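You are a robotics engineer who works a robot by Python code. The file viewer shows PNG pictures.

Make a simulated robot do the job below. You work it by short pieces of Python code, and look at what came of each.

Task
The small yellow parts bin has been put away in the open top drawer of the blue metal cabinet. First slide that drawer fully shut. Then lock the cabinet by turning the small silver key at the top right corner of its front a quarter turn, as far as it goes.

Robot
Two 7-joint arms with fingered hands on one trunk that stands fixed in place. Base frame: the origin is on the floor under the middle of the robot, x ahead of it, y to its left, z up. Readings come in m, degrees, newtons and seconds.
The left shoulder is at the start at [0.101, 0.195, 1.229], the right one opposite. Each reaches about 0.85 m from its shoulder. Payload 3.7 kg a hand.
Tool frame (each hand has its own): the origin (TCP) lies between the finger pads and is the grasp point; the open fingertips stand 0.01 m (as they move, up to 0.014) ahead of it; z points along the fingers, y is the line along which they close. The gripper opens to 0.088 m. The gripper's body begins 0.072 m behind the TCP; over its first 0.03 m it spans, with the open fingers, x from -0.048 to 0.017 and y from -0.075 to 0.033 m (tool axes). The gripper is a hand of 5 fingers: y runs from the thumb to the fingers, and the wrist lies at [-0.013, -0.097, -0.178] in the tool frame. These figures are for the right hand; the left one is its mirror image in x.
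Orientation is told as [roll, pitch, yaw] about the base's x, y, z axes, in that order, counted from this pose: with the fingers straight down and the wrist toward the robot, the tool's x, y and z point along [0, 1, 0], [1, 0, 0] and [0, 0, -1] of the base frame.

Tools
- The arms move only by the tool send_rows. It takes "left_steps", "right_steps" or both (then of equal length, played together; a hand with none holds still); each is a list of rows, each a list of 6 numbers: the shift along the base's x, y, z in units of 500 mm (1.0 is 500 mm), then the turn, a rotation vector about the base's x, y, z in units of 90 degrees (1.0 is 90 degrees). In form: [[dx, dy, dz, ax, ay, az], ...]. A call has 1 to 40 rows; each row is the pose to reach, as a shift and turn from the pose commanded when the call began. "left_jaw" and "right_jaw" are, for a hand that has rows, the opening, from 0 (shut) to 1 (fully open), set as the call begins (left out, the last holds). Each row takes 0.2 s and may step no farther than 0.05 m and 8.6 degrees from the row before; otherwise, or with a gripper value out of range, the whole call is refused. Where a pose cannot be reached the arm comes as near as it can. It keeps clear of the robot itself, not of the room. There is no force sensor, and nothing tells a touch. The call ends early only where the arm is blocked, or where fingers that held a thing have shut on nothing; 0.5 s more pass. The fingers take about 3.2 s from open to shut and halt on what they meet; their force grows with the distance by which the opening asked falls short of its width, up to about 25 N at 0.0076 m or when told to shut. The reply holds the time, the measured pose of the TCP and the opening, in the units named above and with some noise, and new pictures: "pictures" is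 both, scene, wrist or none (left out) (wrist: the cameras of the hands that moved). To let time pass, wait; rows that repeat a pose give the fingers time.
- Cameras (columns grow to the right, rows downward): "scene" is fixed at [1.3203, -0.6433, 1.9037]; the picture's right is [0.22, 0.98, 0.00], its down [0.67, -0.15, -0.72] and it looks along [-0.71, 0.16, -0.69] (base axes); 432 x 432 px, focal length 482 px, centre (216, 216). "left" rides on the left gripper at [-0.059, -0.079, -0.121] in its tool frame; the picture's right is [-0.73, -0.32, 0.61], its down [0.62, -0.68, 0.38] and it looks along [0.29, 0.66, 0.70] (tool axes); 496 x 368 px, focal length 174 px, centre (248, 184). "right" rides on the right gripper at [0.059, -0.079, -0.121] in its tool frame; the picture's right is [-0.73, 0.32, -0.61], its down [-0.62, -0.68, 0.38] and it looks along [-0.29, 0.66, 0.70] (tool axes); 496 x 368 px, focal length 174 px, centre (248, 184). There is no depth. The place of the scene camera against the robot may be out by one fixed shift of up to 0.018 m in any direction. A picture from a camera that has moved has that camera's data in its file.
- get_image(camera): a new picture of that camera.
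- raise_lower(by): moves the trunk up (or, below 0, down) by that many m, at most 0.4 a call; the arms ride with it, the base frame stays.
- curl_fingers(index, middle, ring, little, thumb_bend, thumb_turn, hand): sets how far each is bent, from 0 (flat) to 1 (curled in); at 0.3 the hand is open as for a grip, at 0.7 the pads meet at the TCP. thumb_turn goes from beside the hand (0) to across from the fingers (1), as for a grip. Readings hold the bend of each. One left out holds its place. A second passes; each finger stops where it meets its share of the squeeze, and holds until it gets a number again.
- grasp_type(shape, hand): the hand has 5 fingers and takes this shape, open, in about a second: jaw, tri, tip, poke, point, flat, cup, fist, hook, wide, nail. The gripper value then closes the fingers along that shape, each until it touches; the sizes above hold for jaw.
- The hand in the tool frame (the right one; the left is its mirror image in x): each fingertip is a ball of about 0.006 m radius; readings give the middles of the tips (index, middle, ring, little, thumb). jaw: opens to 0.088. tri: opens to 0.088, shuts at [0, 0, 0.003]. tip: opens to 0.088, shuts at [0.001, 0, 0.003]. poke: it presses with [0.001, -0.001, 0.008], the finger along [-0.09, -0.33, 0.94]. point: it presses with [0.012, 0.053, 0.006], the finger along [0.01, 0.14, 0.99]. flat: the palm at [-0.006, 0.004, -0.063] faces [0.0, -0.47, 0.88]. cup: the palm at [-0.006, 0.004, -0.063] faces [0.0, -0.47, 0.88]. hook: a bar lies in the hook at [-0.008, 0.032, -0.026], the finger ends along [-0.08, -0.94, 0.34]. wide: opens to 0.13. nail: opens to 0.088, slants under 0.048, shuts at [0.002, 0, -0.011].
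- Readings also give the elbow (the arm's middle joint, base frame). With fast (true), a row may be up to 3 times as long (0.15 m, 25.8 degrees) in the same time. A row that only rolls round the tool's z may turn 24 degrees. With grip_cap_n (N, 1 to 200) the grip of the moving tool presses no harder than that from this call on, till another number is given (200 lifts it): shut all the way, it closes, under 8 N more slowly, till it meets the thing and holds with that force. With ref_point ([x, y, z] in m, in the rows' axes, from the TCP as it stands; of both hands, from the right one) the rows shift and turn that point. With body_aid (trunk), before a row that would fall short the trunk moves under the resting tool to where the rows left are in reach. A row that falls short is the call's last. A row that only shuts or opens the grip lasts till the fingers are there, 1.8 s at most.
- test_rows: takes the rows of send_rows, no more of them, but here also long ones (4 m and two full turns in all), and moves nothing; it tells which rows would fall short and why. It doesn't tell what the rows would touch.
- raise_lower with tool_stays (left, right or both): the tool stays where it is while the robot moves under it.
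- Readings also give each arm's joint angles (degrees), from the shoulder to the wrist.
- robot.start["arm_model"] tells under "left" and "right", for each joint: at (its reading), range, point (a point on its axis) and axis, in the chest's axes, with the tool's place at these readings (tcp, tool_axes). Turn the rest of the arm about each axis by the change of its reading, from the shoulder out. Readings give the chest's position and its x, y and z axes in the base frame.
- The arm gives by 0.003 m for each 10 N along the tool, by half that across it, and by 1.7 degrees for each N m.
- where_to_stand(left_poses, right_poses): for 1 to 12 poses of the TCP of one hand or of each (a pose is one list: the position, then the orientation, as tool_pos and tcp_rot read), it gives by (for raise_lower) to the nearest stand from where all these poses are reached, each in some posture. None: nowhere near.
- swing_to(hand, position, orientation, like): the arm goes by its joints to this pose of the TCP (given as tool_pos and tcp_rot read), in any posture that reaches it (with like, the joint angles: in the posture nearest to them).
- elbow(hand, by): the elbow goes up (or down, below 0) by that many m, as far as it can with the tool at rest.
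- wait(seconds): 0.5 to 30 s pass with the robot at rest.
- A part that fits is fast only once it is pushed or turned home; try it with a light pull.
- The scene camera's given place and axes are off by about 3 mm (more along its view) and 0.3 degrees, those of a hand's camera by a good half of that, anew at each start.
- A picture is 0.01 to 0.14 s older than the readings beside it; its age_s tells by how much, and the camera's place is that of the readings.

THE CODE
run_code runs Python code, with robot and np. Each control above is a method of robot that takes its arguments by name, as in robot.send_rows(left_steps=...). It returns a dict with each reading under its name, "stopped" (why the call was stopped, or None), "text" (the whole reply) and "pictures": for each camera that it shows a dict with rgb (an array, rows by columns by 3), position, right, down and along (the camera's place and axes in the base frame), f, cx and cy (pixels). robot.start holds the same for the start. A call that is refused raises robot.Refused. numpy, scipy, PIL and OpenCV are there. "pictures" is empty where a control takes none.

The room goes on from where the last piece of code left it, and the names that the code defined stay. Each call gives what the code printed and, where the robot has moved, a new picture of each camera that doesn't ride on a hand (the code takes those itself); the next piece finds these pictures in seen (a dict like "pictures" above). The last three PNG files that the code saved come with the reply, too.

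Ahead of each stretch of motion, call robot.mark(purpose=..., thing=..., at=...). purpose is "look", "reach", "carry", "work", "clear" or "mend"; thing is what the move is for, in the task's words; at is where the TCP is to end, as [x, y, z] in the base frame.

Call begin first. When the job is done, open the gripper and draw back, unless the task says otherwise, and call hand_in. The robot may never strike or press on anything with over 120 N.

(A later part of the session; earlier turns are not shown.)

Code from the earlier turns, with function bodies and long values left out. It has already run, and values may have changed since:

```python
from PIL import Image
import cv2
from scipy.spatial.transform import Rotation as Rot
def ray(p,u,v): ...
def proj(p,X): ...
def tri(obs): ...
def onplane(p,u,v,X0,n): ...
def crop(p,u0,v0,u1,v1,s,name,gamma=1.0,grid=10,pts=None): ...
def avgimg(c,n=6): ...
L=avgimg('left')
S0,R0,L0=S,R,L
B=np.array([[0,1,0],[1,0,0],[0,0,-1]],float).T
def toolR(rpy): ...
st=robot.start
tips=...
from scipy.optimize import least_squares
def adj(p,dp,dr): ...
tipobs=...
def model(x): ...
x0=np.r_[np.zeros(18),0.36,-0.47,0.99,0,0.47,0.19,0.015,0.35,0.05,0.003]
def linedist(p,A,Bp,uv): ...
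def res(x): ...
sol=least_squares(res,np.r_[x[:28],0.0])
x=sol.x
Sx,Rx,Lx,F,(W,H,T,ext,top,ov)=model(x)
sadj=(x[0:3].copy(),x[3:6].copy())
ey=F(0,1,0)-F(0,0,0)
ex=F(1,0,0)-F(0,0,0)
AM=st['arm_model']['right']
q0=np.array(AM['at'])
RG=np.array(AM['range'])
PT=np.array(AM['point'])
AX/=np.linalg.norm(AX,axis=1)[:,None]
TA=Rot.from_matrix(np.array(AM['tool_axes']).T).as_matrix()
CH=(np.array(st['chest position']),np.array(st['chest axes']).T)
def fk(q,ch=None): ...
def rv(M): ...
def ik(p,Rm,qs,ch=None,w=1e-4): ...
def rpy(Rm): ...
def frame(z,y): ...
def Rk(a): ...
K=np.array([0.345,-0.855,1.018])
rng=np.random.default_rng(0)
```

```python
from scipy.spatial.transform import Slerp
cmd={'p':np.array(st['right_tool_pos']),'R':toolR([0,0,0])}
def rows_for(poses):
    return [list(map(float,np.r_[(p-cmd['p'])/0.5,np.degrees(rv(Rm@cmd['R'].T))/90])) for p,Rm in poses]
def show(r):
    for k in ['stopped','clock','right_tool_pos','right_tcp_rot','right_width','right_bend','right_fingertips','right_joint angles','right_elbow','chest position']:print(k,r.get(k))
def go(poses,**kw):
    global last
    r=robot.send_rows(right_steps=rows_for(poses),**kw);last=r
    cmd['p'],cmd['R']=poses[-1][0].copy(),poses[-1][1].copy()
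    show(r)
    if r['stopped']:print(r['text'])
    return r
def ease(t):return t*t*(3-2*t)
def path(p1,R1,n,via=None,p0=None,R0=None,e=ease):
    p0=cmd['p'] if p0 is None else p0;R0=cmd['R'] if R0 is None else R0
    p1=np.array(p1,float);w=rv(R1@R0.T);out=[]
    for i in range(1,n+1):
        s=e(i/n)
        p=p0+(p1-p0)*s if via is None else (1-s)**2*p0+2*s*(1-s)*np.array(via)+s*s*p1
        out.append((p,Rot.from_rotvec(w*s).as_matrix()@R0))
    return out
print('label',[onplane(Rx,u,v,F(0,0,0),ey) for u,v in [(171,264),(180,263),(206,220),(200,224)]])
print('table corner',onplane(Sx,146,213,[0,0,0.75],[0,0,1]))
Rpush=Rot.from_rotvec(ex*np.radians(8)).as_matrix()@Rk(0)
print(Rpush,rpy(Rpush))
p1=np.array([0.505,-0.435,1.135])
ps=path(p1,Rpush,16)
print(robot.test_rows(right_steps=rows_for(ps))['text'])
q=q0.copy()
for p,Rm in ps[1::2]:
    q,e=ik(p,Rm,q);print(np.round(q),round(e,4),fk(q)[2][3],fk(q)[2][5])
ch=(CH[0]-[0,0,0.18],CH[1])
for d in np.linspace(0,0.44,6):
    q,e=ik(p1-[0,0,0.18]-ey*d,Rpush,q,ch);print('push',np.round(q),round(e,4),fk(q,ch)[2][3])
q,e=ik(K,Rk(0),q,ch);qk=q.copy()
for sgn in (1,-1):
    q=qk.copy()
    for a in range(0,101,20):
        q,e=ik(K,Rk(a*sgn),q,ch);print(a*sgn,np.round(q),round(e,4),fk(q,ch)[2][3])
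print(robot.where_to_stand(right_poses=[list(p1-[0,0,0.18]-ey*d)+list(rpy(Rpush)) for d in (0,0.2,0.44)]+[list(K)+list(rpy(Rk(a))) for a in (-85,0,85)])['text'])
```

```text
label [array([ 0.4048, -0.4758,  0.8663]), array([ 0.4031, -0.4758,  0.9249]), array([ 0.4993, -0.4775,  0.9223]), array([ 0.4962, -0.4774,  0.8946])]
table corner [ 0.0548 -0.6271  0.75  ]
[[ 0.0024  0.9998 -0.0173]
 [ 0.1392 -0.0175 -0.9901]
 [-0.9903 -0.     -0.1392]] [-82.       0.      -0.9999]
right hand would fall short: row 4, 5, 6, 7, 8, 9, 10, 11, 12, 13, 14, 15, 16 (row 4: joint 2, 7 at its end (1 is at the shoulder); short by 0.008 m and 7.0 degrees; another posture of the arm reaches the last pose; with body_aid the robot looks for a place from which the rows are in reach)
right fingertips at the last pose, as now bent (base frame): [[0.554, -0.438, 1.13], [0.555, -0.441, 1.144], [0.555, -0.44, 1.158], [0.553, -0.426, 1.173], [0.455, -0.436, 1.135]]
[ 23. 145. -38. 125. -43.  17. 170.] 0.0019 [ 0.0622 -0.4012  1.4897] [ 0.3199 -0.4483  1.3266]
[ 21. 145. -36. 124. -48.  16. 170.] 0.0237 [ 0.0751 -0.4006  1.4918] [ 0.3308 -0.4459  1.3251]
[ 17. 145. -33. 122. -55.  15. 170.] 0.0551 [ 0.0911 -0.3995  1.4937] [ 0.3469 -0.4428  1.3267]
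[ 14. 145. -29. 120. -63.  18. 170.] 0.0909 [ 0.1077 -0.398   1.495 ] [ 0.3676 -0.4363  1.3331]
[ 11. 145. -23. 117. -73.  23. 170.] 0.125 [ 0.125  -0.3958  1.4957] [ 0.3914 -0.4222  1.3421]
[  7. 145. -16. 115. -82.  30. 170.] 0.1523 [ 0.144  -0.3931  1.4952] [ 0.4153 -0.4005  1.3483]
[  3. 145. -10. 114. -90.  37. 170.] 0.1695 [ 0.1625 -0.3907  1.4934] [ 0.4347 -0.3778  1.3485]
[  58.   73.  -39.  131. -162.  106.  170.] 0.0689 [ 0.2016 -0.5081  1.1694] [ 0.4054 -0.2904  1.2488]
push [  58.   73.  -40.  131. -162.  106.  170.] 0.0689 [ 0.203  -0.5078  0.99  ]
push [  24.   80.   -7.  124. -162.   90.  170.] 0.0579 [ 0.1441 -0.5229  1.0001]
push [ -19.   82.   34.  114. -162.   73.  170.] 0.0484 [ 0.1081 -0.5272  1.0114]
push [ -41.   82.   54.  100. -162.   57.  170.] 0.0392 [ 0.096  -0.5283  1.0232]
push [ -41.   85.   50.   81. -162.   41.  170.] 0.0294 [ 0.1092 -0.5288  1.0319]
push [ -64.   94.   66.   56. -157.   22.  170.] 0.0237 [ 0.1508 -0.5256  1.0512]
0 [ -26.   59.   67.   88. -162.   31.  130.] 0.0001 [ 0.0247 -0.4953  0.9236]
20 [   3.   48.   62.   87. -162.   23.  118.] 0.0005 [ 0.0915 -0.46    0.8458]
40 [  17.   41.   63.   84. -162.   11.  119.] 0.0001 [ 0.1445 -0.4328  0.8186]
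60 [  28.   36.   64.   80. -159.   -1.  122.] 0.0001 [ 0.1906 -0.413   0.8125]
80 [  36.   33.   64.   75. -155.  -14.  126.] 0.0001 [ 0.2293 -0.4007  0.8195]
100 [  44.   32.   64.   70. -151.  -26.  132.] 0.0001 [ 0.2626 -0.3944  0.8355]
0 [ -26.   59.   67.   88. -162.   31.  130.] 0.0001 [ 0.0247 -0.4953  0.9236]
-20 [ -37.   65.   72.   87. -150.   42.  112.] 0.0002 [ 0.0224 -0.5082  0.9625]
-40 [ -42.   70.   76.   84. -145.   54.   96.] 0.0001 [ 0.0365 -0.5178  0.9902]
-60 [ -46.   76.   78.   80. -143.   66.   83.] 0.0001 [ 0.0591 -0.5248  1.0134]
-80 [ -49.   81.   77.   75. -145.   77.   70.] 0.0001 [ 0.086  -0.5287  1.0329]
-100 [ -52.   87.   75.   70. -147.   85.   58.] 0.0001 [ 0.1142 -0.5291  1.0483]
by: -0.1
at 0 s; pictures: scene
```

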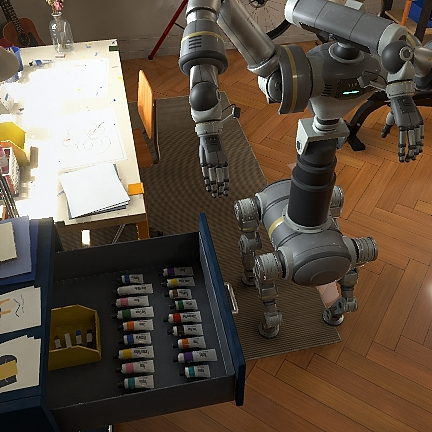

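```python
MID=RG.mean(1);HALF=(RG[:,1]-RG[:,0])/2
def ik2(p,Rm,qs,ch):
    def f(q):
        a,b,_=fk(q,ch);return np.r_[(a-p),0.2*rv(b@Rm.T),3e-5*(q-qs),0.002*((q-MID)/HALF)**6]
    s=least_squares(f,np.clip(qs,RG[:,0]+2.1,RG[:,1]-2.1),bounds=(RG[:,0]+2,RG[:,1]-2))
    return s.x,np.linalg.norm(s.fun[:6])
ch=(CH[0]-[0,0,0.15],CH[1])
ps0=np.array([0.505,-0.435,0.958])
for a,tilt,yaw in [(0,10,0),(0,30,0),(0,30,15),(0,45,0),(-30,20,0),(-30,20,20),(-45,10,15)]:
    Rp=Rot.from_euler('z',yaw,degrees=True).as_matrix()@Rot.from_rotvec(ex*np.radians(tilt)).as_matrix()@Rk(a)
    print(a,tilt,yaw)
    q=np.array([22,125,-40,124,-30,-80,90.])
    for d in [0,0.15,0.3,0.44]:
        q,e=ik2(ps0-ey*d,Rp,q,ch);print('   ',np.round(q),round(e,4),fk(q,ch)[2][3])
q,e=ik2(K,Rk(0),np.array([22,105,-60,80,-30,-60,80.]),ch);qk=q.copy()
for sgn in (1,-1):
    q=qk.copy()
    for a in range(0,101,20):
        q,e=ik2(K,Rk(a*sgn),q,ch);print(a*sgn,np.round(q),round(e,4),fk(q,ch)[2][3])
```

```text
0 10 0
    [  51.   68.  -51.  130.  -10. -109.    3.] 0.0001 [ 0.2115 -0.4953  0.9826]
    [ 49.  90. -53. 118.  -1. -81.  17.] 0.0 [ 0.1315 -0.5279  1.07  ]
    [ 48.  95. -55.  94.  -1. -53.  22.] 0.0 [ 0.1126 -0.529   1.0921]
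    [ 55.  84. -53.  56.  -0. -24.  11.] 0.0 [ 0.1551 -0.5237  1.0501]
0 30 0
    [-19. 133.   7. 130.  38. -80.  63.] 0.0 [ 0.2385 -0.4369  1.2646]
    [ -3. 124. -17. 116.  27. -57.  53.] 0.0 [ 0.1686 -0.4755  1.2483]
    [ -2. 118. -26.  90.  24. -32.  47.] 0.0 [ 0.1576 -0.4942  1.2174]
    [-36. 117. -14.  47.  30.  -1.  52.] 0.0001 [ 0.2228 -0.4961  1.1586]
0 30 15
    [ -9. 131.  -6. 135.  23. -66.  61.] 0.0 [ 0.2001 -0.4476  1.2747]
    [  6. 125. -30. 118.  10. -41.  58.] 0.0 [ 0.1379 -0.4753  1.2579]
    [  9. 116. -37.  89.   3. -16.  56.] 0.0 [ 0.1259 -0.5022  1.2092]
    [-33. 106.   1.  41.  12.  15.  44.] 0.0001 [ 0.1868 -0.5146  1.1272]
0 45 0
    [ -9. 130.   1. 129.  46. -64.  61.] 0.0001 [ 0.1981 -0.4494  1.2734]
    [  5. 124. -21. 112.  43. -43.  46.] 0.0 [ 0.1449 -0.4766  1.2544]
    [ -6. 125. -29.  83.  56. -14.  33.] 0.0001 [ 0.1752 -0.4765  1.2439]
    [-55. 109.  36.  27. 131. -29. -71.] 0.0006 [ 0.2238 -0.5045  1.1097]
-30 20 0
    [-19. 135.   9. 127.  51. -72.  28.] 0.0001 [ 0.2409 -0.4284  1.2734]
    [ -5. 124. -13. 112.  43. -54.  12.] 0.0 [ 0.1742 -0.4748  1.2471]
    [ -6. 119. -21.  86.  51. -31.  -6.] 0.0 [ 0.1698 -0.4906  1.2197]
    [-44. 109.  19.  41. 102. -23. -74.] 0.0003 [ 0.2118 -0.5068  1.1269]
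-30 20 20
    [ -7. 136.  -8. 133.  32. -53.  27.] 0.0001 [ 0.1995 -0.4277  1.2982]
    [  5. 128. -29. 115.  25. -30.  16.] 0.0 [ 0.1434 -0.4655  1.2713]
    [ -0. 123. -35.  86.  23.  -5.  13.] 0.0 [ 0.1541 -0.4852  1.2368]
    [-43. 115. -14.  34.  28.  28.  18.] 0.0001 [ 0.2241 -0.5003  1.1379]
-45 10 15
    [-16. 136.   3. 131.  44. -66.   9.] 0.0001 [ 0.2338 -0.4241  1.2834]
    [ -2. 126. -20. 116.  36. -46.  -5.] 0.0 [ 0.167  -0.4689  1.2594]
    [ -6. 123. -29.  89.  40. -20. -15.] 0.0 [ 0.1711 -0.4818  1.2363]
    [ -39.  104.   21.   45.  106.  -22. -110.] 0.0003 [ 0.1864 -0.516   1.1177]
0 [ 20. 120. -65.  87. -28. -44.  78.] 0.0 [ 0.0874 -0.4972  1.222 ]
20 [ 27. 114. -69.  86. -32. -57.  90.] 0.0 [ 0.0782 -0.5098  1.1899]
40 [ 32. 109. -70.  83. -33. -69. 102.] 0.0 [ 0.0805 -0.5198  1.1566]
60 [ 36. 102. -71.  78. -31. -79. 114.] 0.0 [ 0.0903 -0.5264  1.1232]
80 [ 40.  96. -69.  73. -29. -88. 125.] 0.0 [ 0.1055 -0.5291  1.092 ]
100 [ 44.  90. -66.  67. -26. -94. 137.] 0.0 [ 0.1245 -0.5283  1.0654]
0 [ 20. 120. -65.  87. -28. -44.  78.] 0.0 [ 0.0874 -0.4972  1.222 ]
-20 [  8. 126. -61.  87. -21. -32.  67.] 0.0 [ 0.1208 -0.479   1.2548]
-40 [ -6. 133. -59.  85. -13. -20.  59.] 0.0 [ 0.1715 -0.456   1.2761]
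-60 [-20. 140. -59.  81.  -9.  -8.  53.] 0.0 [ 0.2309 -0.431   1.2773]
-80 [-32. 144. -61.  76. -15.   5.  56.] 0.0001 [ 0.2814 -0.4113  1.2594]
-100 [-37. 144. -57.  71. -39.  20.  66.] 0.0001 [ 0.2963 -0.4109  1.2434]
at 0 s; pictures: none, as the robot has not moved
```

```python
def Rt(t,a=0):return Rot.from_rotvec(ex*np.radians(t)).as_matrix()@Rk(a)
pA=np.array([0.50,-0.44,1.11]);RA=Rt(22)
qA,e=ik2(pA,RA,np.array([22,125,-40,124,-10,-80,90.]),CH);print(qA,e,rpy(RA))
for s in np.linspace(0,1,11):
    p,Rm,pts=fk(q0+(qA-q0)*s);print(round(s,1),p,Rm[:,2],'cam',p+Rm@[0.059,-0.079,-0.121],'wrist',pts[5])
```

```text
[  56.4911   73.0914  -50.1919  131.4286    6.2759 -106.5021   12.5492] 7.31503566853082e-05 [-68.       0.      -0.9999]
0.0 [ 0.4125 -0.446   1.15  ] [-0.0004  0.0011 -1.    ] cam [ 0.3336 -0.3872  1.2711] wrist [ 0.3157 -0.4588  1.3279]
0.1 [ 0.4496 -0.451   1.1502] [ 0.2331 -0.0591 -0.9707] cam [ 0.3399 -0.3933  1.245 ] wrist [ 0.3154 -0.4628  1.3019]
0.2 [ 0.4813 -0.4592  1.155 ] [ 0.4303 -0.1458 -0.8908] cam [ 0.3533 -0.3967  1.2187] wrist [ 0.3188 -0.4612  1.2764]
0.3 [ 0.5059 -0.4699  1.1605] [ 0.5647 -0.2618 -0.7827] cam [ 0.3716 -0.3978  1.1941] wrist [ 0.3256 -0.4541  1.2523]
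0.4 [ 0.5225 -0.4817  1.1636] [ 0.6225 -0.3993 -0.6731] cam [ 0.3919 -0.3966  1.1721] wrist [ 0.3353 -0.4415  1.2308]
0.5 [ 0.5316 -0.4916  1.1619] [ 0.6044 -0.5426 -0.5833] cam [ 0.4111 -0.3928  1.1526] wrist [ 0.3471 -0.424   1.2126]
0.6 [ 0.534  -0.497   1.1548] [ 0.5227 -0.6737 -0.5224] cam [ 0.4264 -0.3856  1.1351] wrist [ 0.3602 -0.4018  1.1985]
0.7 [ 0.531  -0.4952  1.1433] [ 0.3971 -0.7786 -0.4859] cam [ 0.4361 -0.3735  1.1198] wrist [ 0.3736 -0.3755  1.1888]
0.8 [ 0.5238 -0.4849  1.13  ] [ 0.2507 -0.8521 -0.4595] cam [ 0.4388 -0.3558  1.1077] wrist [ 0.3863 -0.3457  1.1839]
0.9 [ 0.5132 -0.466   1.1179] [ 0.1061 -0.8982 -0.4266] cam [ 0.4344 -0.3324  1.1006] wrist [ 0.3973 -0.3131  1.1838]
1.0 [ 0.5  -0.44  1.11] [-0.0159 -0.927  -0.3747] cam [ 0.4233 -0.3044  1.1006] wrist [ 0.4058 -0.2783  1.1882]
at 0 s; pictures: none, as the robot has not moved
```

```python
qA,e=ik(pA,RA,np.array([15,110,-20,131,28,-95,42.]),CH,w=2e-5);print(qA,e)
zs=[fk(q0+(qA-q0)*s)[0] for s in np.linspace(0,1,11)];print(np.array(zs))
assert min(z[2] for z in zs)>1.09
robot.mark(purpose="reach",thing="top drawer of the blue metal cabinet",at=[0.50,-0.44,0.96])
r=robot.swing_to(hand='right',position=[float(v) for v in pA],orientation=[float(v) for v in rpy(RA)],like=[float(v) for v in qA]);show(r)
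R1=avgimg('right',3)
ok=np.linalg.norm(np.array(r['right_tool_pos'])-pA)<0.005 and not r['stopped']
if ok:
    r=robot.raise_lower(by=-0.15);show(r);print(r['text'])
R2=avgimg('right',3)
crop(R1,0,0,496,368,2,'a.png',0.7,grid=50);crop(R2,0,0,496,368,2,'b.png',0.7,grid=50)
```

```text
[-24.7561 129.1071  11.505  131.4104  31.833  -90.0895  57.8944] 1.1881982191081507e-05
[[ 0.4125 -0.446   1.15  ]
 [ 0.4562 -0.4302  1.1496]
 [ 0.4935 -0.4169  1.1495]
 [ 0.5235 -0.4076  1.1491]
 [ 0.5458 -0.403   1.1475]
 [ 0.5597 -0.4032  1.1441]
 [ 0.5648 -0.4076  1.1387]
 [ 0.561  -0.415   1.1315]
 [ 0.5483 -0.424   1.1234]
 [ 0.5275 -0.4328  1.1157]
 [ 0.5    -0.44    1.11  ]]
stopped None
clock 3.0
right_tool_pos [0.4988, -0.4401, 1.1094]
right_tcp_rot [-68.1, -0.1, -1.0]
right_width 0.0876
right_bend [0.3, 0.3, 0.3, 0.3, 0.3, 0.97]
right_fingertips [[0.0049, 0.0492, 0.0014], [-0.0087, 0.0501, 0.0036], [-0.0227, 0.0498, 0.0002], [-0.0364, 0.0479, -0.0163], [0.0005, -0.0503, -0.0001]]
right_joint angles [-25.1, 127.9, 12.3, 131.5, 31.2, -90.8, 56.9]
right_elbow [0.2427, -0.4532, 1.3838]
chest position [0.0807, -0.0003, 1.2334]
stopped None
clock 4.8
right_tool_pos [0.5067, -0.4398, 0.9903]
right_tcp_rot [-68.0, 3.5, -0.8]
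right_width 0.0876
right_bend [0.3, 0.3, 0.3, 0.3, 0.3, 0.97]
right_fingertips [[0.0049, 0.0492, 0.0014], [-0.0087, 0.0501, 0.0036], [-0.0227, 0.0498, 0.0002], [-0.0364, 0.0479, -0.0163], [0.0005, -0.0503, -0.0001]]
right_joint angles [0.0, 121.3, 1.9, 143.9, 26.8, -96.7, 56.0]
right_elbow [0.2873, -0.4786, 1.2682]
chest position [0.1631, 0.0012, 1.1348]
clock: 4.8
left_tool_pos: [0.5123, -0.0379, 1.105]
left_tcp_rot: [-0.1, 6.1, -0.1]
left_width: 0.0876
left_shape: jaw
left_bend: [0.3, 0.3, 0.3, 0.3, 0.3, 0.97]
left_fingertips: [[-0.0051, 0.049, 0.0019], [0.0087, 0.0502, 0.0038], [0.0227, 0.0497, 0.0], [0.0359, 0.0475, -0.0163], [0.0001, -0.0499, 0.0011]]
left_joint angles: [125.6, 16.1, -66.9, 119.9, 78.9, -114.1, 97.0]
left_elbow: [0.5043, 0.2595, 1.188]
left hand out of reach, approached as far as the arm can: row 1 (row 1: the arm would meet the robot's body; short by 0.052 m and 0.0 degrees)
right_tool_pos: [0.5067, -0.4398, 0.9903]
right_tcp_rot: [-68.0, 3.5, -0.8]
right_width: 0.0876
right_shape: jaw
right_bend: [0.3, 0.3, 0.3, 0.3, 0.3, 0.97]
right_fingertips: [[0.0049, 0.0492, 0.0014], [-0.0087, 0.0501, 0.0036], [-0.0227, 0.0498, 0.0002], [-0.0364, 0.0479, -0.0163], [0.0005, -0.0503, -0.0001]]
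right_joint angles: [0.0, 121.3, 1.9, 143.9, 26.8, -96.7, 56.0]
right_elbow: [0.2873, -0.4786, 1.2682]
trunk travel left (down, up): [-0.15, 0.266]
chest position: [0.1631, 0.0012, 1.1348]
chest axes: [[0.8946, -0.0001, -0.4469], [0.0001, 1.0, -0.0001], [0.4469, 0.0001, 0.8946]]
the left hand was carried 0.026 m aside
at 5 s; pictures: scene, a.png, b.png
```

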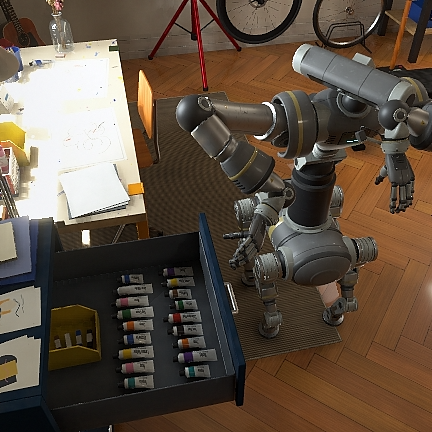

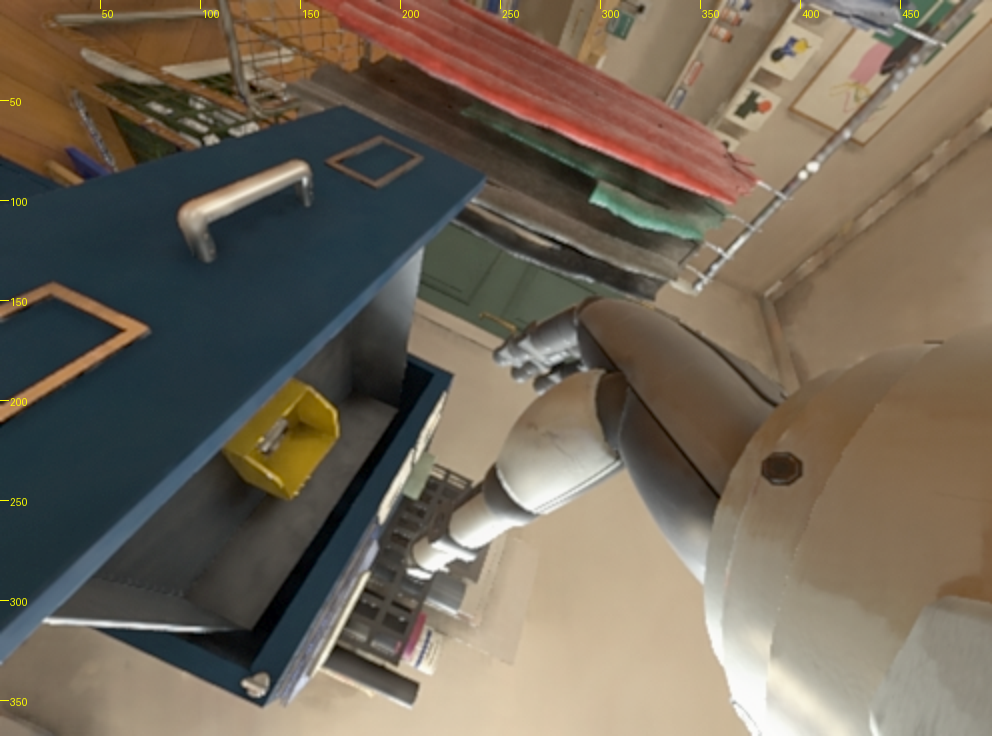

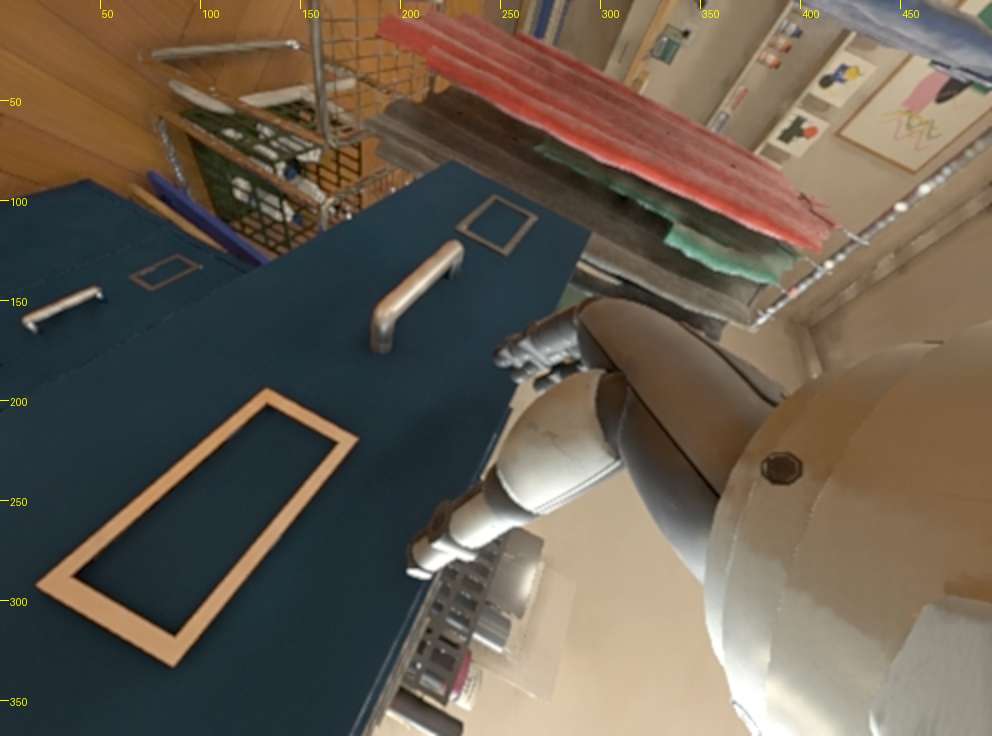

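```python
last=r
print(robot.test_rows(right_steps=[[0,0,0,0,0,0]])['text'])
print([np.array(r['right_tool_pos'])+toolR(r['right_tcp_rot'])@np.array(t) for t in r['right_fingertips']])
crop(R1,110,325,150,360,24,'a.png',0.7,grid=5,pts=[K,F(-ov,-ext,top)])
print('key',tri([(Sx,61,224.6),(R1,128.5,342.5)]))
print('corner',tri([(Sx,52.7,217),(R1,131.5,353.5)]),tri([(Sx,40.7,405.7),(R1,226,187.5)]))
print('label corner',tri([(R1,75.5,164.5),(R2,179.5,219.5)]),tri([(R1,26.5,141),(R2,133.5,194)]))
print('handle root',tri([(R1,103.5,127),(R2,190.5,173)]))
print('far top',tri([(R1,242,87.5),(R2,294.5,116),(Sx,245.5,364.3)]))
```

```text
every row is in reach
right fingertips at the last pose, as now bent (base frame): [[0.558, -0.441, 0.979], [0.559, -0.447, 0.992], [0.56, -0.449, 1.006], [0.56, -0.439, 1.024], [0.459, -0.44, 0.991]]
[array([ 0.5555, -0.4399,  0.9822]), array([ 0.557 , -0.4471,  0.9939]), array([ 0.5576, -0.4492,  1.0082]), array([ 0.557 , -0.439 ,  1.0272]), array([ 0.4565, -0.4388,  0.9929])]
key (array([ 0.3435, -0.8558,  1.0218]), [array([-0.1, -0.7]), array([-0.1, -1.1])])
corner (array([ 0.3278, -0.8736,  1.0377]), [array([-0. , -0.5]), array([-0.1, -0.7])]) (array([ 0.8438, -0.8862,  1.0327]), [array([-0.9, -1.1]), array([-0. , -0.6])])
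label corner (array([ 0.4911, -0.477 ,  0.9391]), [array([ 0.2, -0.2]), array([-0.1,  0.2])]) (array([ 0.4909, -0.4764,  0.8859]), [array([ 0.2, -0.1]), array([-0.2,  0.2])])
handle root (array([ 0.5502, -0.481 ,  0.912 ]), [array([-0.2,  0.3]), array([ 0.2, -0.3])])
far top (array([ 0.8278, -0.485 ,  0.9963]), [array([-0.1, -1.1]), array([ 0.5, -0.1]), array([-1.2, -0.2])])
at 5 s; pictures: scene, a.png
```

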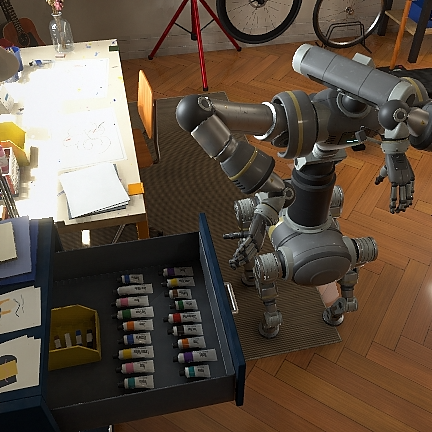

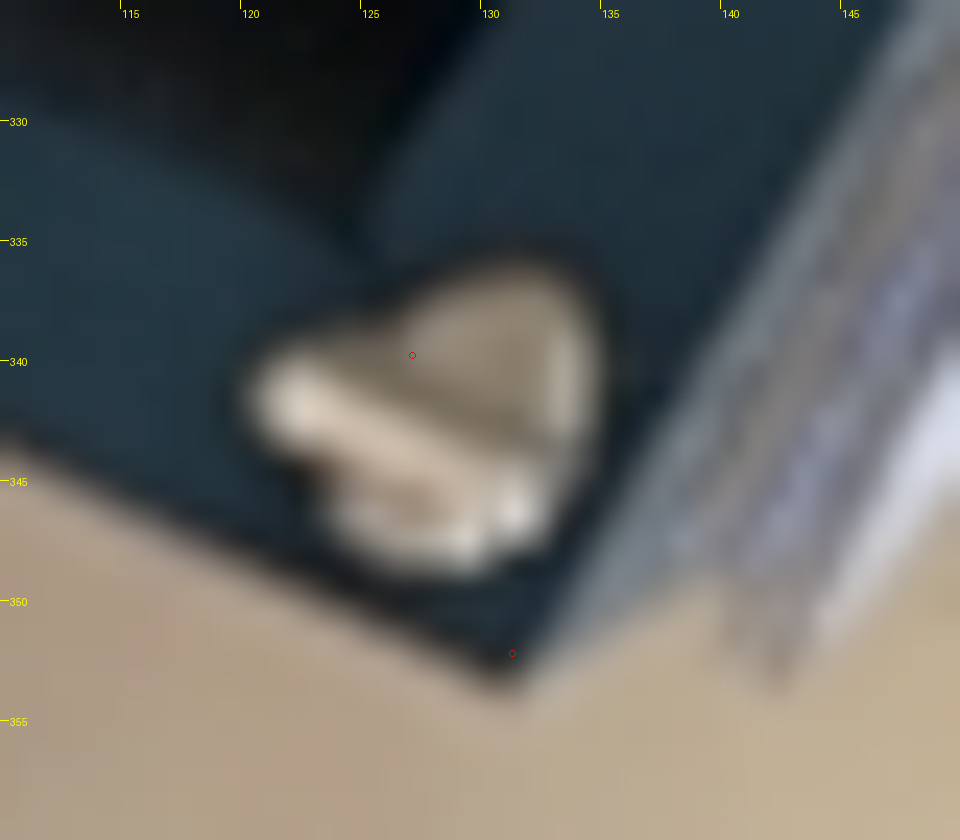

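```python
C0=np.array([0.328,-0.874,1.037])
print('opening corner',onplane(R1,125,335.3,C0,ey),onplane(R1,218.5,188,C0,ey),'cab corner',onplane(R1,131.3,353.7,C0,ey))
print('drawer corner when flush',F(0,-ext,0),F(W,-ext,0))
def chest(r):return (np.array(r['chest position']),np.array(r['chest axes']).T)
ch=chest(last)
cmd['p']=np.array([0.5091,-0.4402,0.9879]);cmd['R']=toolR([-68.0,3.6,-0.8])
pB=np.array([0.525,-0.462,0.960]);RB=Rt(20)
pC=pB-ey*0.402;RC=Rt(12)
app=path(pB,RB,5,via=[0.522,-0.443,0.962],e=lambda t:t**1.3)
# even push with gentle start and end
v=np.r_[np.linspace(0.3,1,5),np.ones(13),np.linspace(0.9,0.12,8)];s=np.cumsum(v)/v.sum()
push=[(pB+(pC-pB)*t,Rt(20-8*t)) for t in s]
print(np.diff(s).max()*0.402)
print(robot.test_rows(right_steps=rows_for(app+push))['text'])
q=np.array(last['right_joint angles'])
for p,Rm in (app+push)[::3]:
    q,e=ik2(p,Rm,q,ch);print(np.round(q),round(e,4),fk(q,ch)[2][3])
q,e=ik2(K,Rk(0),q,ch);qk=q.copy()
for sgn in (1,-1):
    q=qk.copy()
    for a in range(0,101,20):
        q,e=ik2(K,Rk(a*sgn),q,ch);print(a*sgn,np.round(q),round(e,4),fk(q,ch)[2][3])
```

```text
opening corner [ 0.3471 -0.8743  1.0056] [ 0.8202 -0.8826  1.0094] cab corner [ 0.3266 -0.874   1.0383]
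drawer corner when flush [ 0.3534 -0.8748  0.9987] [ 0.8231 -0.8829  0.9987]
0.019773733398917897
every row is in reach
right fingertips at the last pose, as now bent (base frame): [[0.567, -0.866, 0.955], [0.568, -0.87, 0.968], [0.568, -0.87, 0.983], [0.566, -0.857, 0.999], [0.468, -0.864, 0.96]]
[ -3. 124.   2. 142.  27. -96.  59.] 0.0027 [ 0.2999 -0.4693  1.2727]
[ -9. 124.   1. 139.  21. -96.  63.] 0.0 [ 0.314  -0.4688  1.2612]
[ -6. 123.  -4. 137.  17. -93.  63.] 0.0 [ 0.3013 -0.4752  1.2599]
[  3. 122. -16. 132.  12. -84.  62.] 0.0 [ 0.2755 -0.4814  1.2672]
[  9. 122. -27. 125.   7. -75.  63.] 0.0 [ 0.256  -0.4844  1.2726]
[ 12. 121. -34. 116.   2. -66.  65.] 0.0 [ 0.2439 -0.4888  1.2697]
[ 13. 118. -38. 106.  -3. -57.  67.] 0.0 [ 0.2367 -0.4952  1.2587]
[ 13. 115. -39.  94.  -7. -48.  69.] 0.0 [ 0.2326 -0.5039  1.239 ]
[ 11. 110. -36.  81. -12. -40.  69.] 0.0 [ 0.2295 -0.5131  1.2116]
[  9. 105. -31.  72. -16. -34.  69.] 0.0 [ 0.2269 -0.5191  1.1867]
[  8. 103. -28.  68. -18. -31.  67.] 0.0 [ 0.2254 -0.5214  1.1738]
0 [ 22. 121. -77.  90. -34. -59. 101.] 0.0 [ 0.1985 -0.4929  1.2737]
20 [ 29. 116. -79.  88. -33. -71. 110.] 0.0 [ 0.181  -0.5061  1.2445]
40 [ 36. 110. -80.  84. -30. -81. 120.] 0.0 [ 0.1717 -0.5164  1.2123]
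60 [ 43. 105. -81.  80. -27. -89. 130.] 0.0 [ 0.1695 -0.5232  1.1804]
80 [ 51. 100. -82.  76. -22. -96. 141.] 0.0 [ 0.1737 -0.5268  1.1522]
100 [  58.   96.  -83.   72.  -16. -100.  153.] 0.0 [ 0.1827 -0.5279  1.1303]
0 [ 22. 121. -77.  90. -34. -59. 101.] 0.0 [ 0.1985 -0.4929  1.2737]
-20 [ 15. 127. -74.  91. -34. -47.  92.] 0.0 [ 0.2243 -0.4776  1.2967]
-40 [  7. 132. -71.  90. -33. -34.  83.] 0.0 [ 0.2559 -0.4619  1.3106]
-60 [ -2. 136. -69.  89. -30. -21.  73.] 0.0 [ 0.295  -0.4461  1.3129]
-80 [-13. 140. -67.  86. -27.  -9.  66.] 0.0 [ 0.3417 -0.4295  1.2998]
-100 [-25. 143. -66.  82. -32.   2.  64.] 0.0 [ 0.3831 -0.4152  1.2734]
at 5 s; pictures: scene
```

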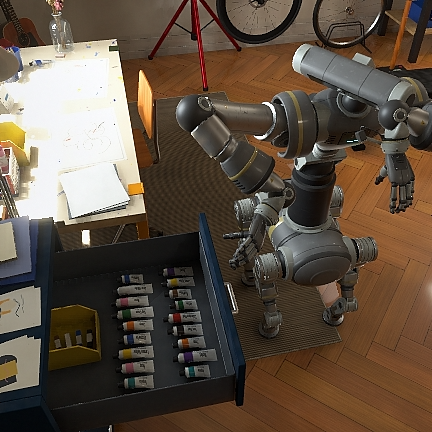

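```python
robot.mark(purpose="work",thing="top drawer of the blue metal cabinet",at=[float(v) for v in pC])
r=go(app+push)
print(cmd['p'],rpy(cmd['R']))
R3=avgimg('right',3);S3=adj(avgimg('scene',3),*sadj)
crop(R3,0,0,496,368,2,'a.png',0.6,grid=50);crop(S3,0,170,160,432,4,'b.png',0.55)
```

```text
stopped None
clock 11.4
right_tool_pos [0.5191, -0.8641, 0.96]
right_tcp_rot [-77.9, 0.2, -1.0]
right_width 0.0878
right_bend [0.3, 0.3, 0.3, 0.3, 0.3, 0.97]
right_fingertips [[0.0049, 0.0492, 0.0014], [-0.0092, 0.0506, 0.0041], [-0.0227, 0.0498, 0.0002], [-0.0364, 0.0479, -0.0163], [0.0005, -0.0503, -0.0001]]
right_joint angles [8.0, 103.5, -28.7, 68.2, -17.4, -31.3, 68.0]
right_elbow [0.2268, -0.5218, 1.1796]
chest position [0.1645, -0.0003, 1.1351]
[ 0.518  -0.8639  0.96  ] [-78.       0.      -0.9999]
at 12 s; pictures: scene, a.png, b.png
```

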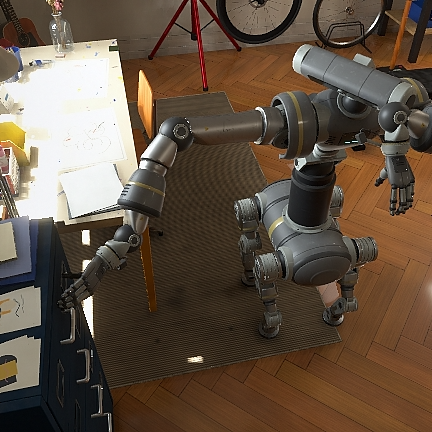

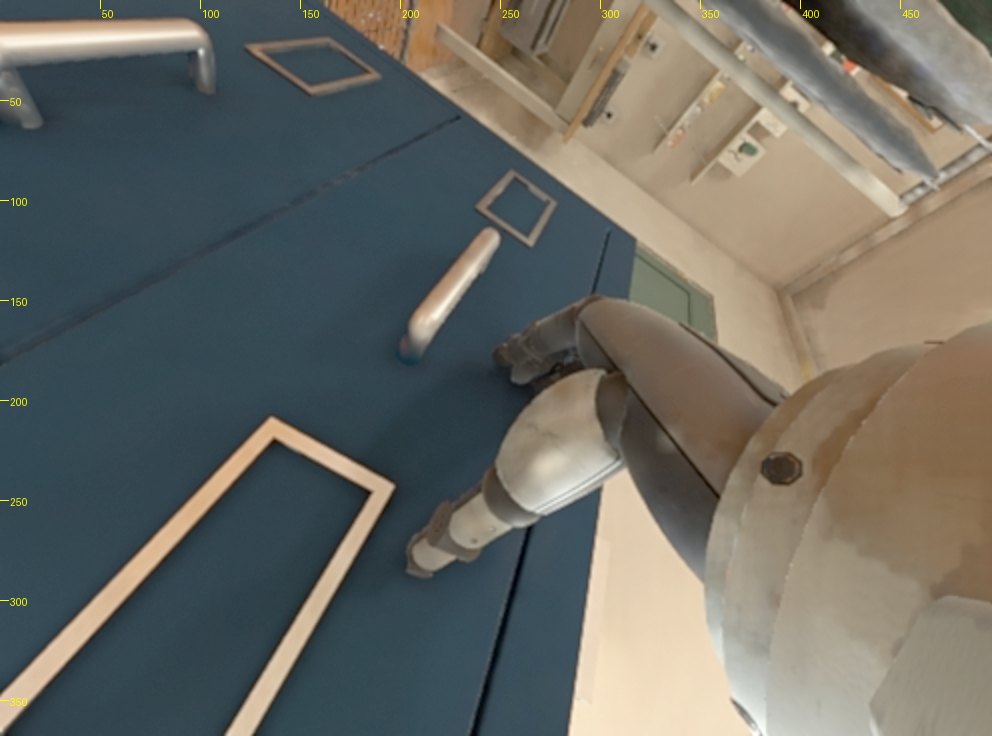

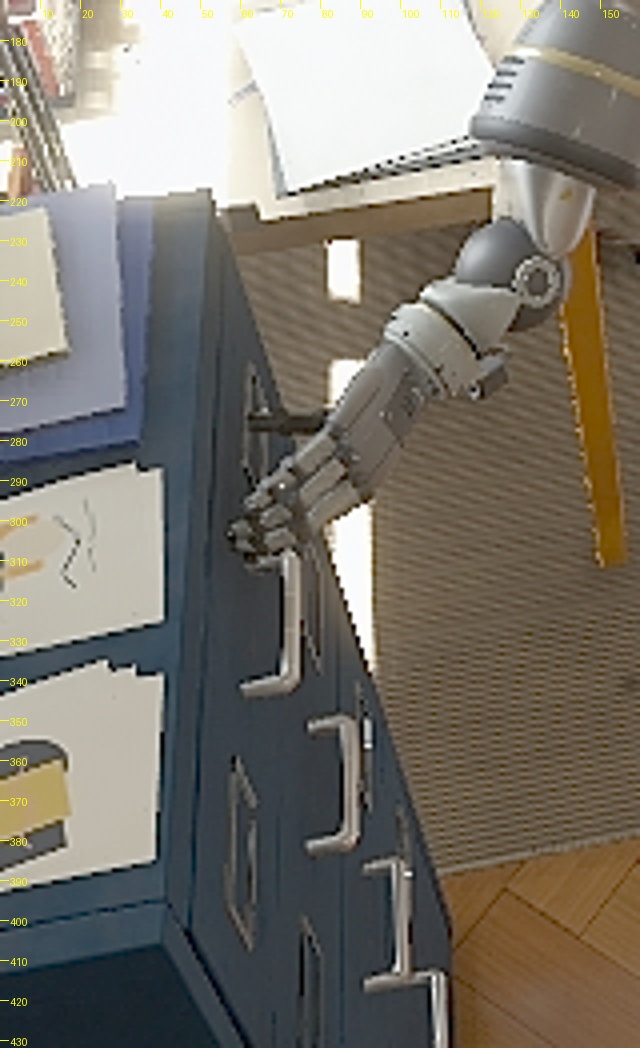

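```python
cmd['p']=np.array([0.5191,-0.8641,0.96]);cmd['R']=toolR([-77.9,0.2,-1.0])
pD=cmd['p']-ey*0.005
robot.mark(purpose="work",thing="top drawer of the blue metal cabinet",at=[float(v) for v in pD])
r=go(path(pD,cmd['R'],3))
print(cmd['p'])
R4=avgimg('right',3);S4=adj(avgimg('scene',3),*sadj)
crop(R4,0,0,496,368,2,'a.png',0.6,grid=50)
crop(S3,30,300,110,432,6,'t1.png',0.5);crop(S4,30,300,110,432,6,'t2.png',0.5)
def side(names,out):
    ims=[Image.open(n) for n in names];im=Image.new('RGB',(sum(i.width for i in ims),max(i.height for i in ims)));xx=0
    for i in ims:im.paste(i,(xx,0));xx+=i.width
    im.save(out)
    import os
    for n in names:os.remove(n)
side(['t1.png','t2.png'],'b.png')
```

```text
stopped None
clock 12.4
right_tool_pos [0.5192, -0.8665, 0.9607]
right_tcp_rot [-77.9, 0.2, -0.8]
right_width 0.0878
right_bend [0.3, 0.3, 0.3, 0.3, 0.3, 0.97]
right_fingertips [[0.0049, 0.0492, 0.0014], [-0.0095, 0.0488, 0.0038], [-0.0227, 0.0498, 0.0002], [-0.0364, 0.0479, -0.0163], [0.0005, -0.0503, -0.0001]]
right_joint angles [7.8, 102.8, -27.8, 67.2, -18.2, -30.3, 67.8]
right_elbow [0.2256, -0.5233, 1.1747]
chest position [0.1643, 0.0001, 1.1351]
[ 0.519  -0.8691  0.96  ]
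at 12 s; pictures: scene, a.png, b.png
```

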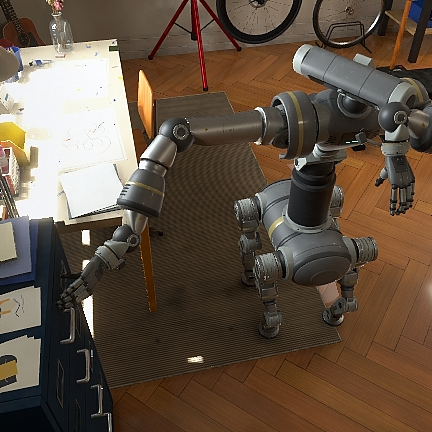

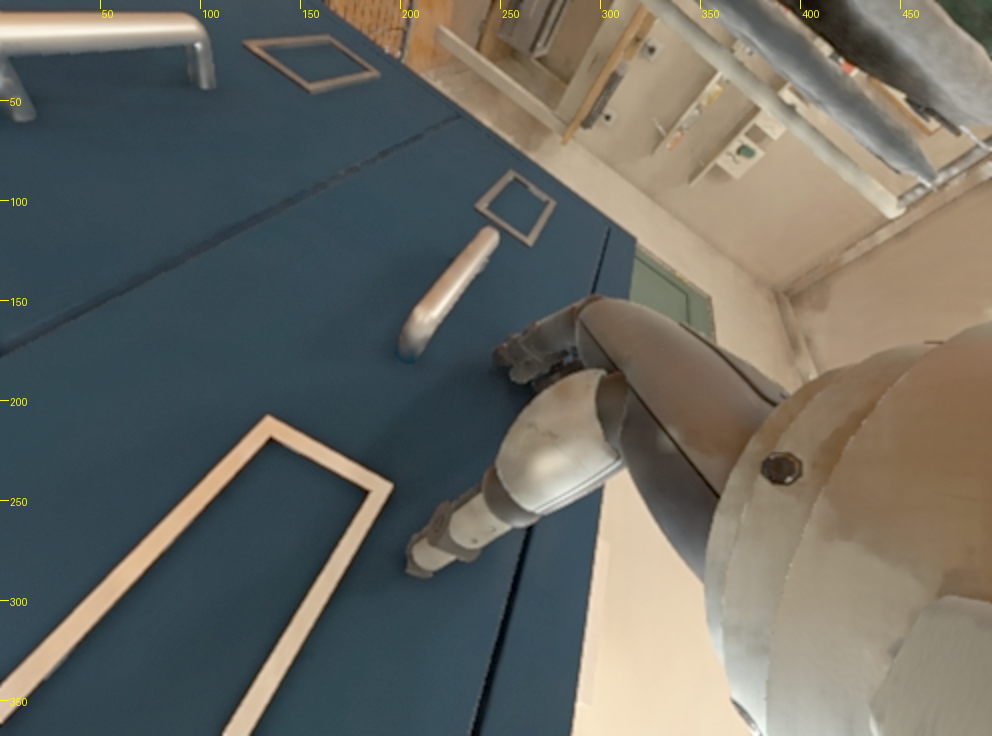

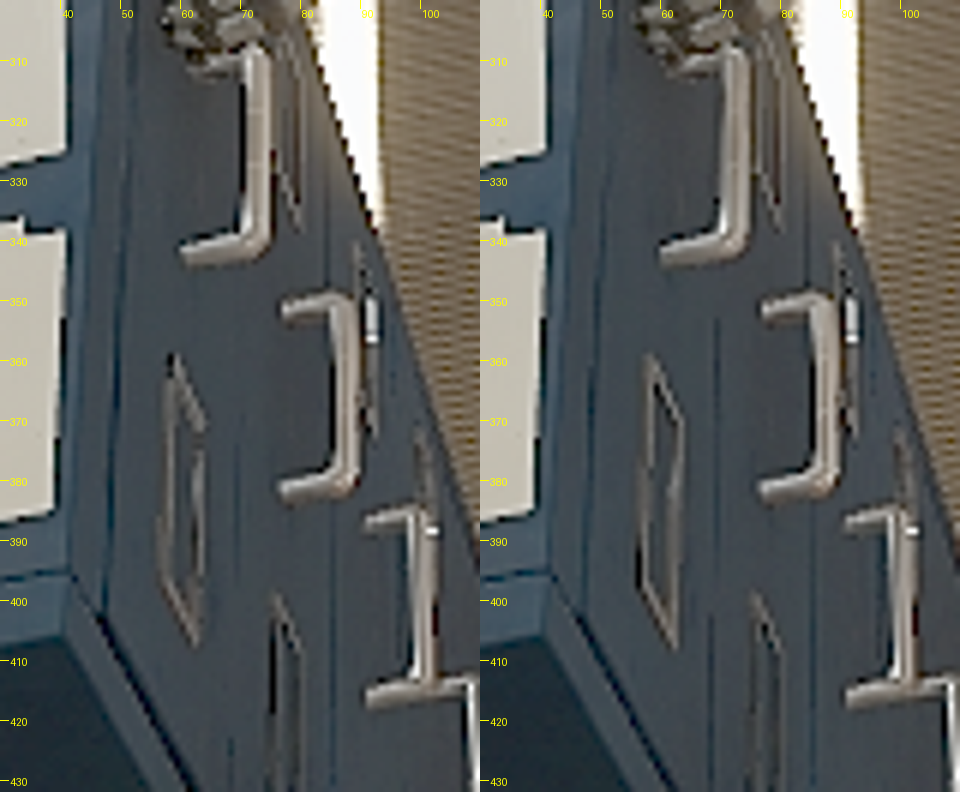

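```python
K=np.array([0.3435,-0.856,1.021])
pE=K+ey*0.05-np.array([0,0,0.002])
ps=path(pE,Rk(0),12,via=[0.49,-0.79,0.99])
t=robot.test_rows(right_steps=rows_for(ps))['text'];print(t)
assert 'every row' in t
robot.mark(purpose="reach",thing="small silver key",at=[float(v) for v in K])
r=go(ps,right_jaw=0.35)
print(cmd['p'])
R5=avgimg('right',5);S5=adj(avgimg('scene',5),*sadj)
crop(R5,0,0,496,368,2,'a.png',0.7,grid=50,pts=[K])
u,v=proj(R5,K).astype(int);crop(R5,u-35,v-35,u+45,v+35,12,'b.png',0.7,grid=5,pts=[K])
crop(S5,35,185,125,265,11,'c.png',0.7,grid=5,pts=[K])
```

```text
every row is in reach
right fingertips at the last pose, as now bent (base frame): [[0.392, -0.809, 1.014], [0.392, -0.81, 1.028], [0.393, -0.807, 1.042], [0.392, -0.791, 1.055], [0.293, -0.806, 1.019]]
stopped None
clock 15.3
right_tool_pos [0.343, -0.8035, 1.016]
right_tcp_rot [-89.9, 0.2, -1.0]
right_width 0.0302
right_bend [0.56, 0.56, 0.56, 0.56, 0.57, 1.0]
right_fingertips [[0.0048, 0.0205, 0.003], [-0.0088, 0.021, 0.0029], [-0.0231, 0.0221, -0.0003], [-0.0361, 0.0226, -0.0099], [-0.001, -0.0221, 0.002]]
right_joint angles [25.6, 126.1, -78.1, 103.5, -31.5, -65.8, 94.4]
right_elbow [0.1938, -0.4818, 1.2977]
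chest position [0.1642, -0.0004, 1.1352]
[ 0.3444 -0.806   1.019 ]
at 15 s; pictures: scene, a.png, b.png, c.png
```

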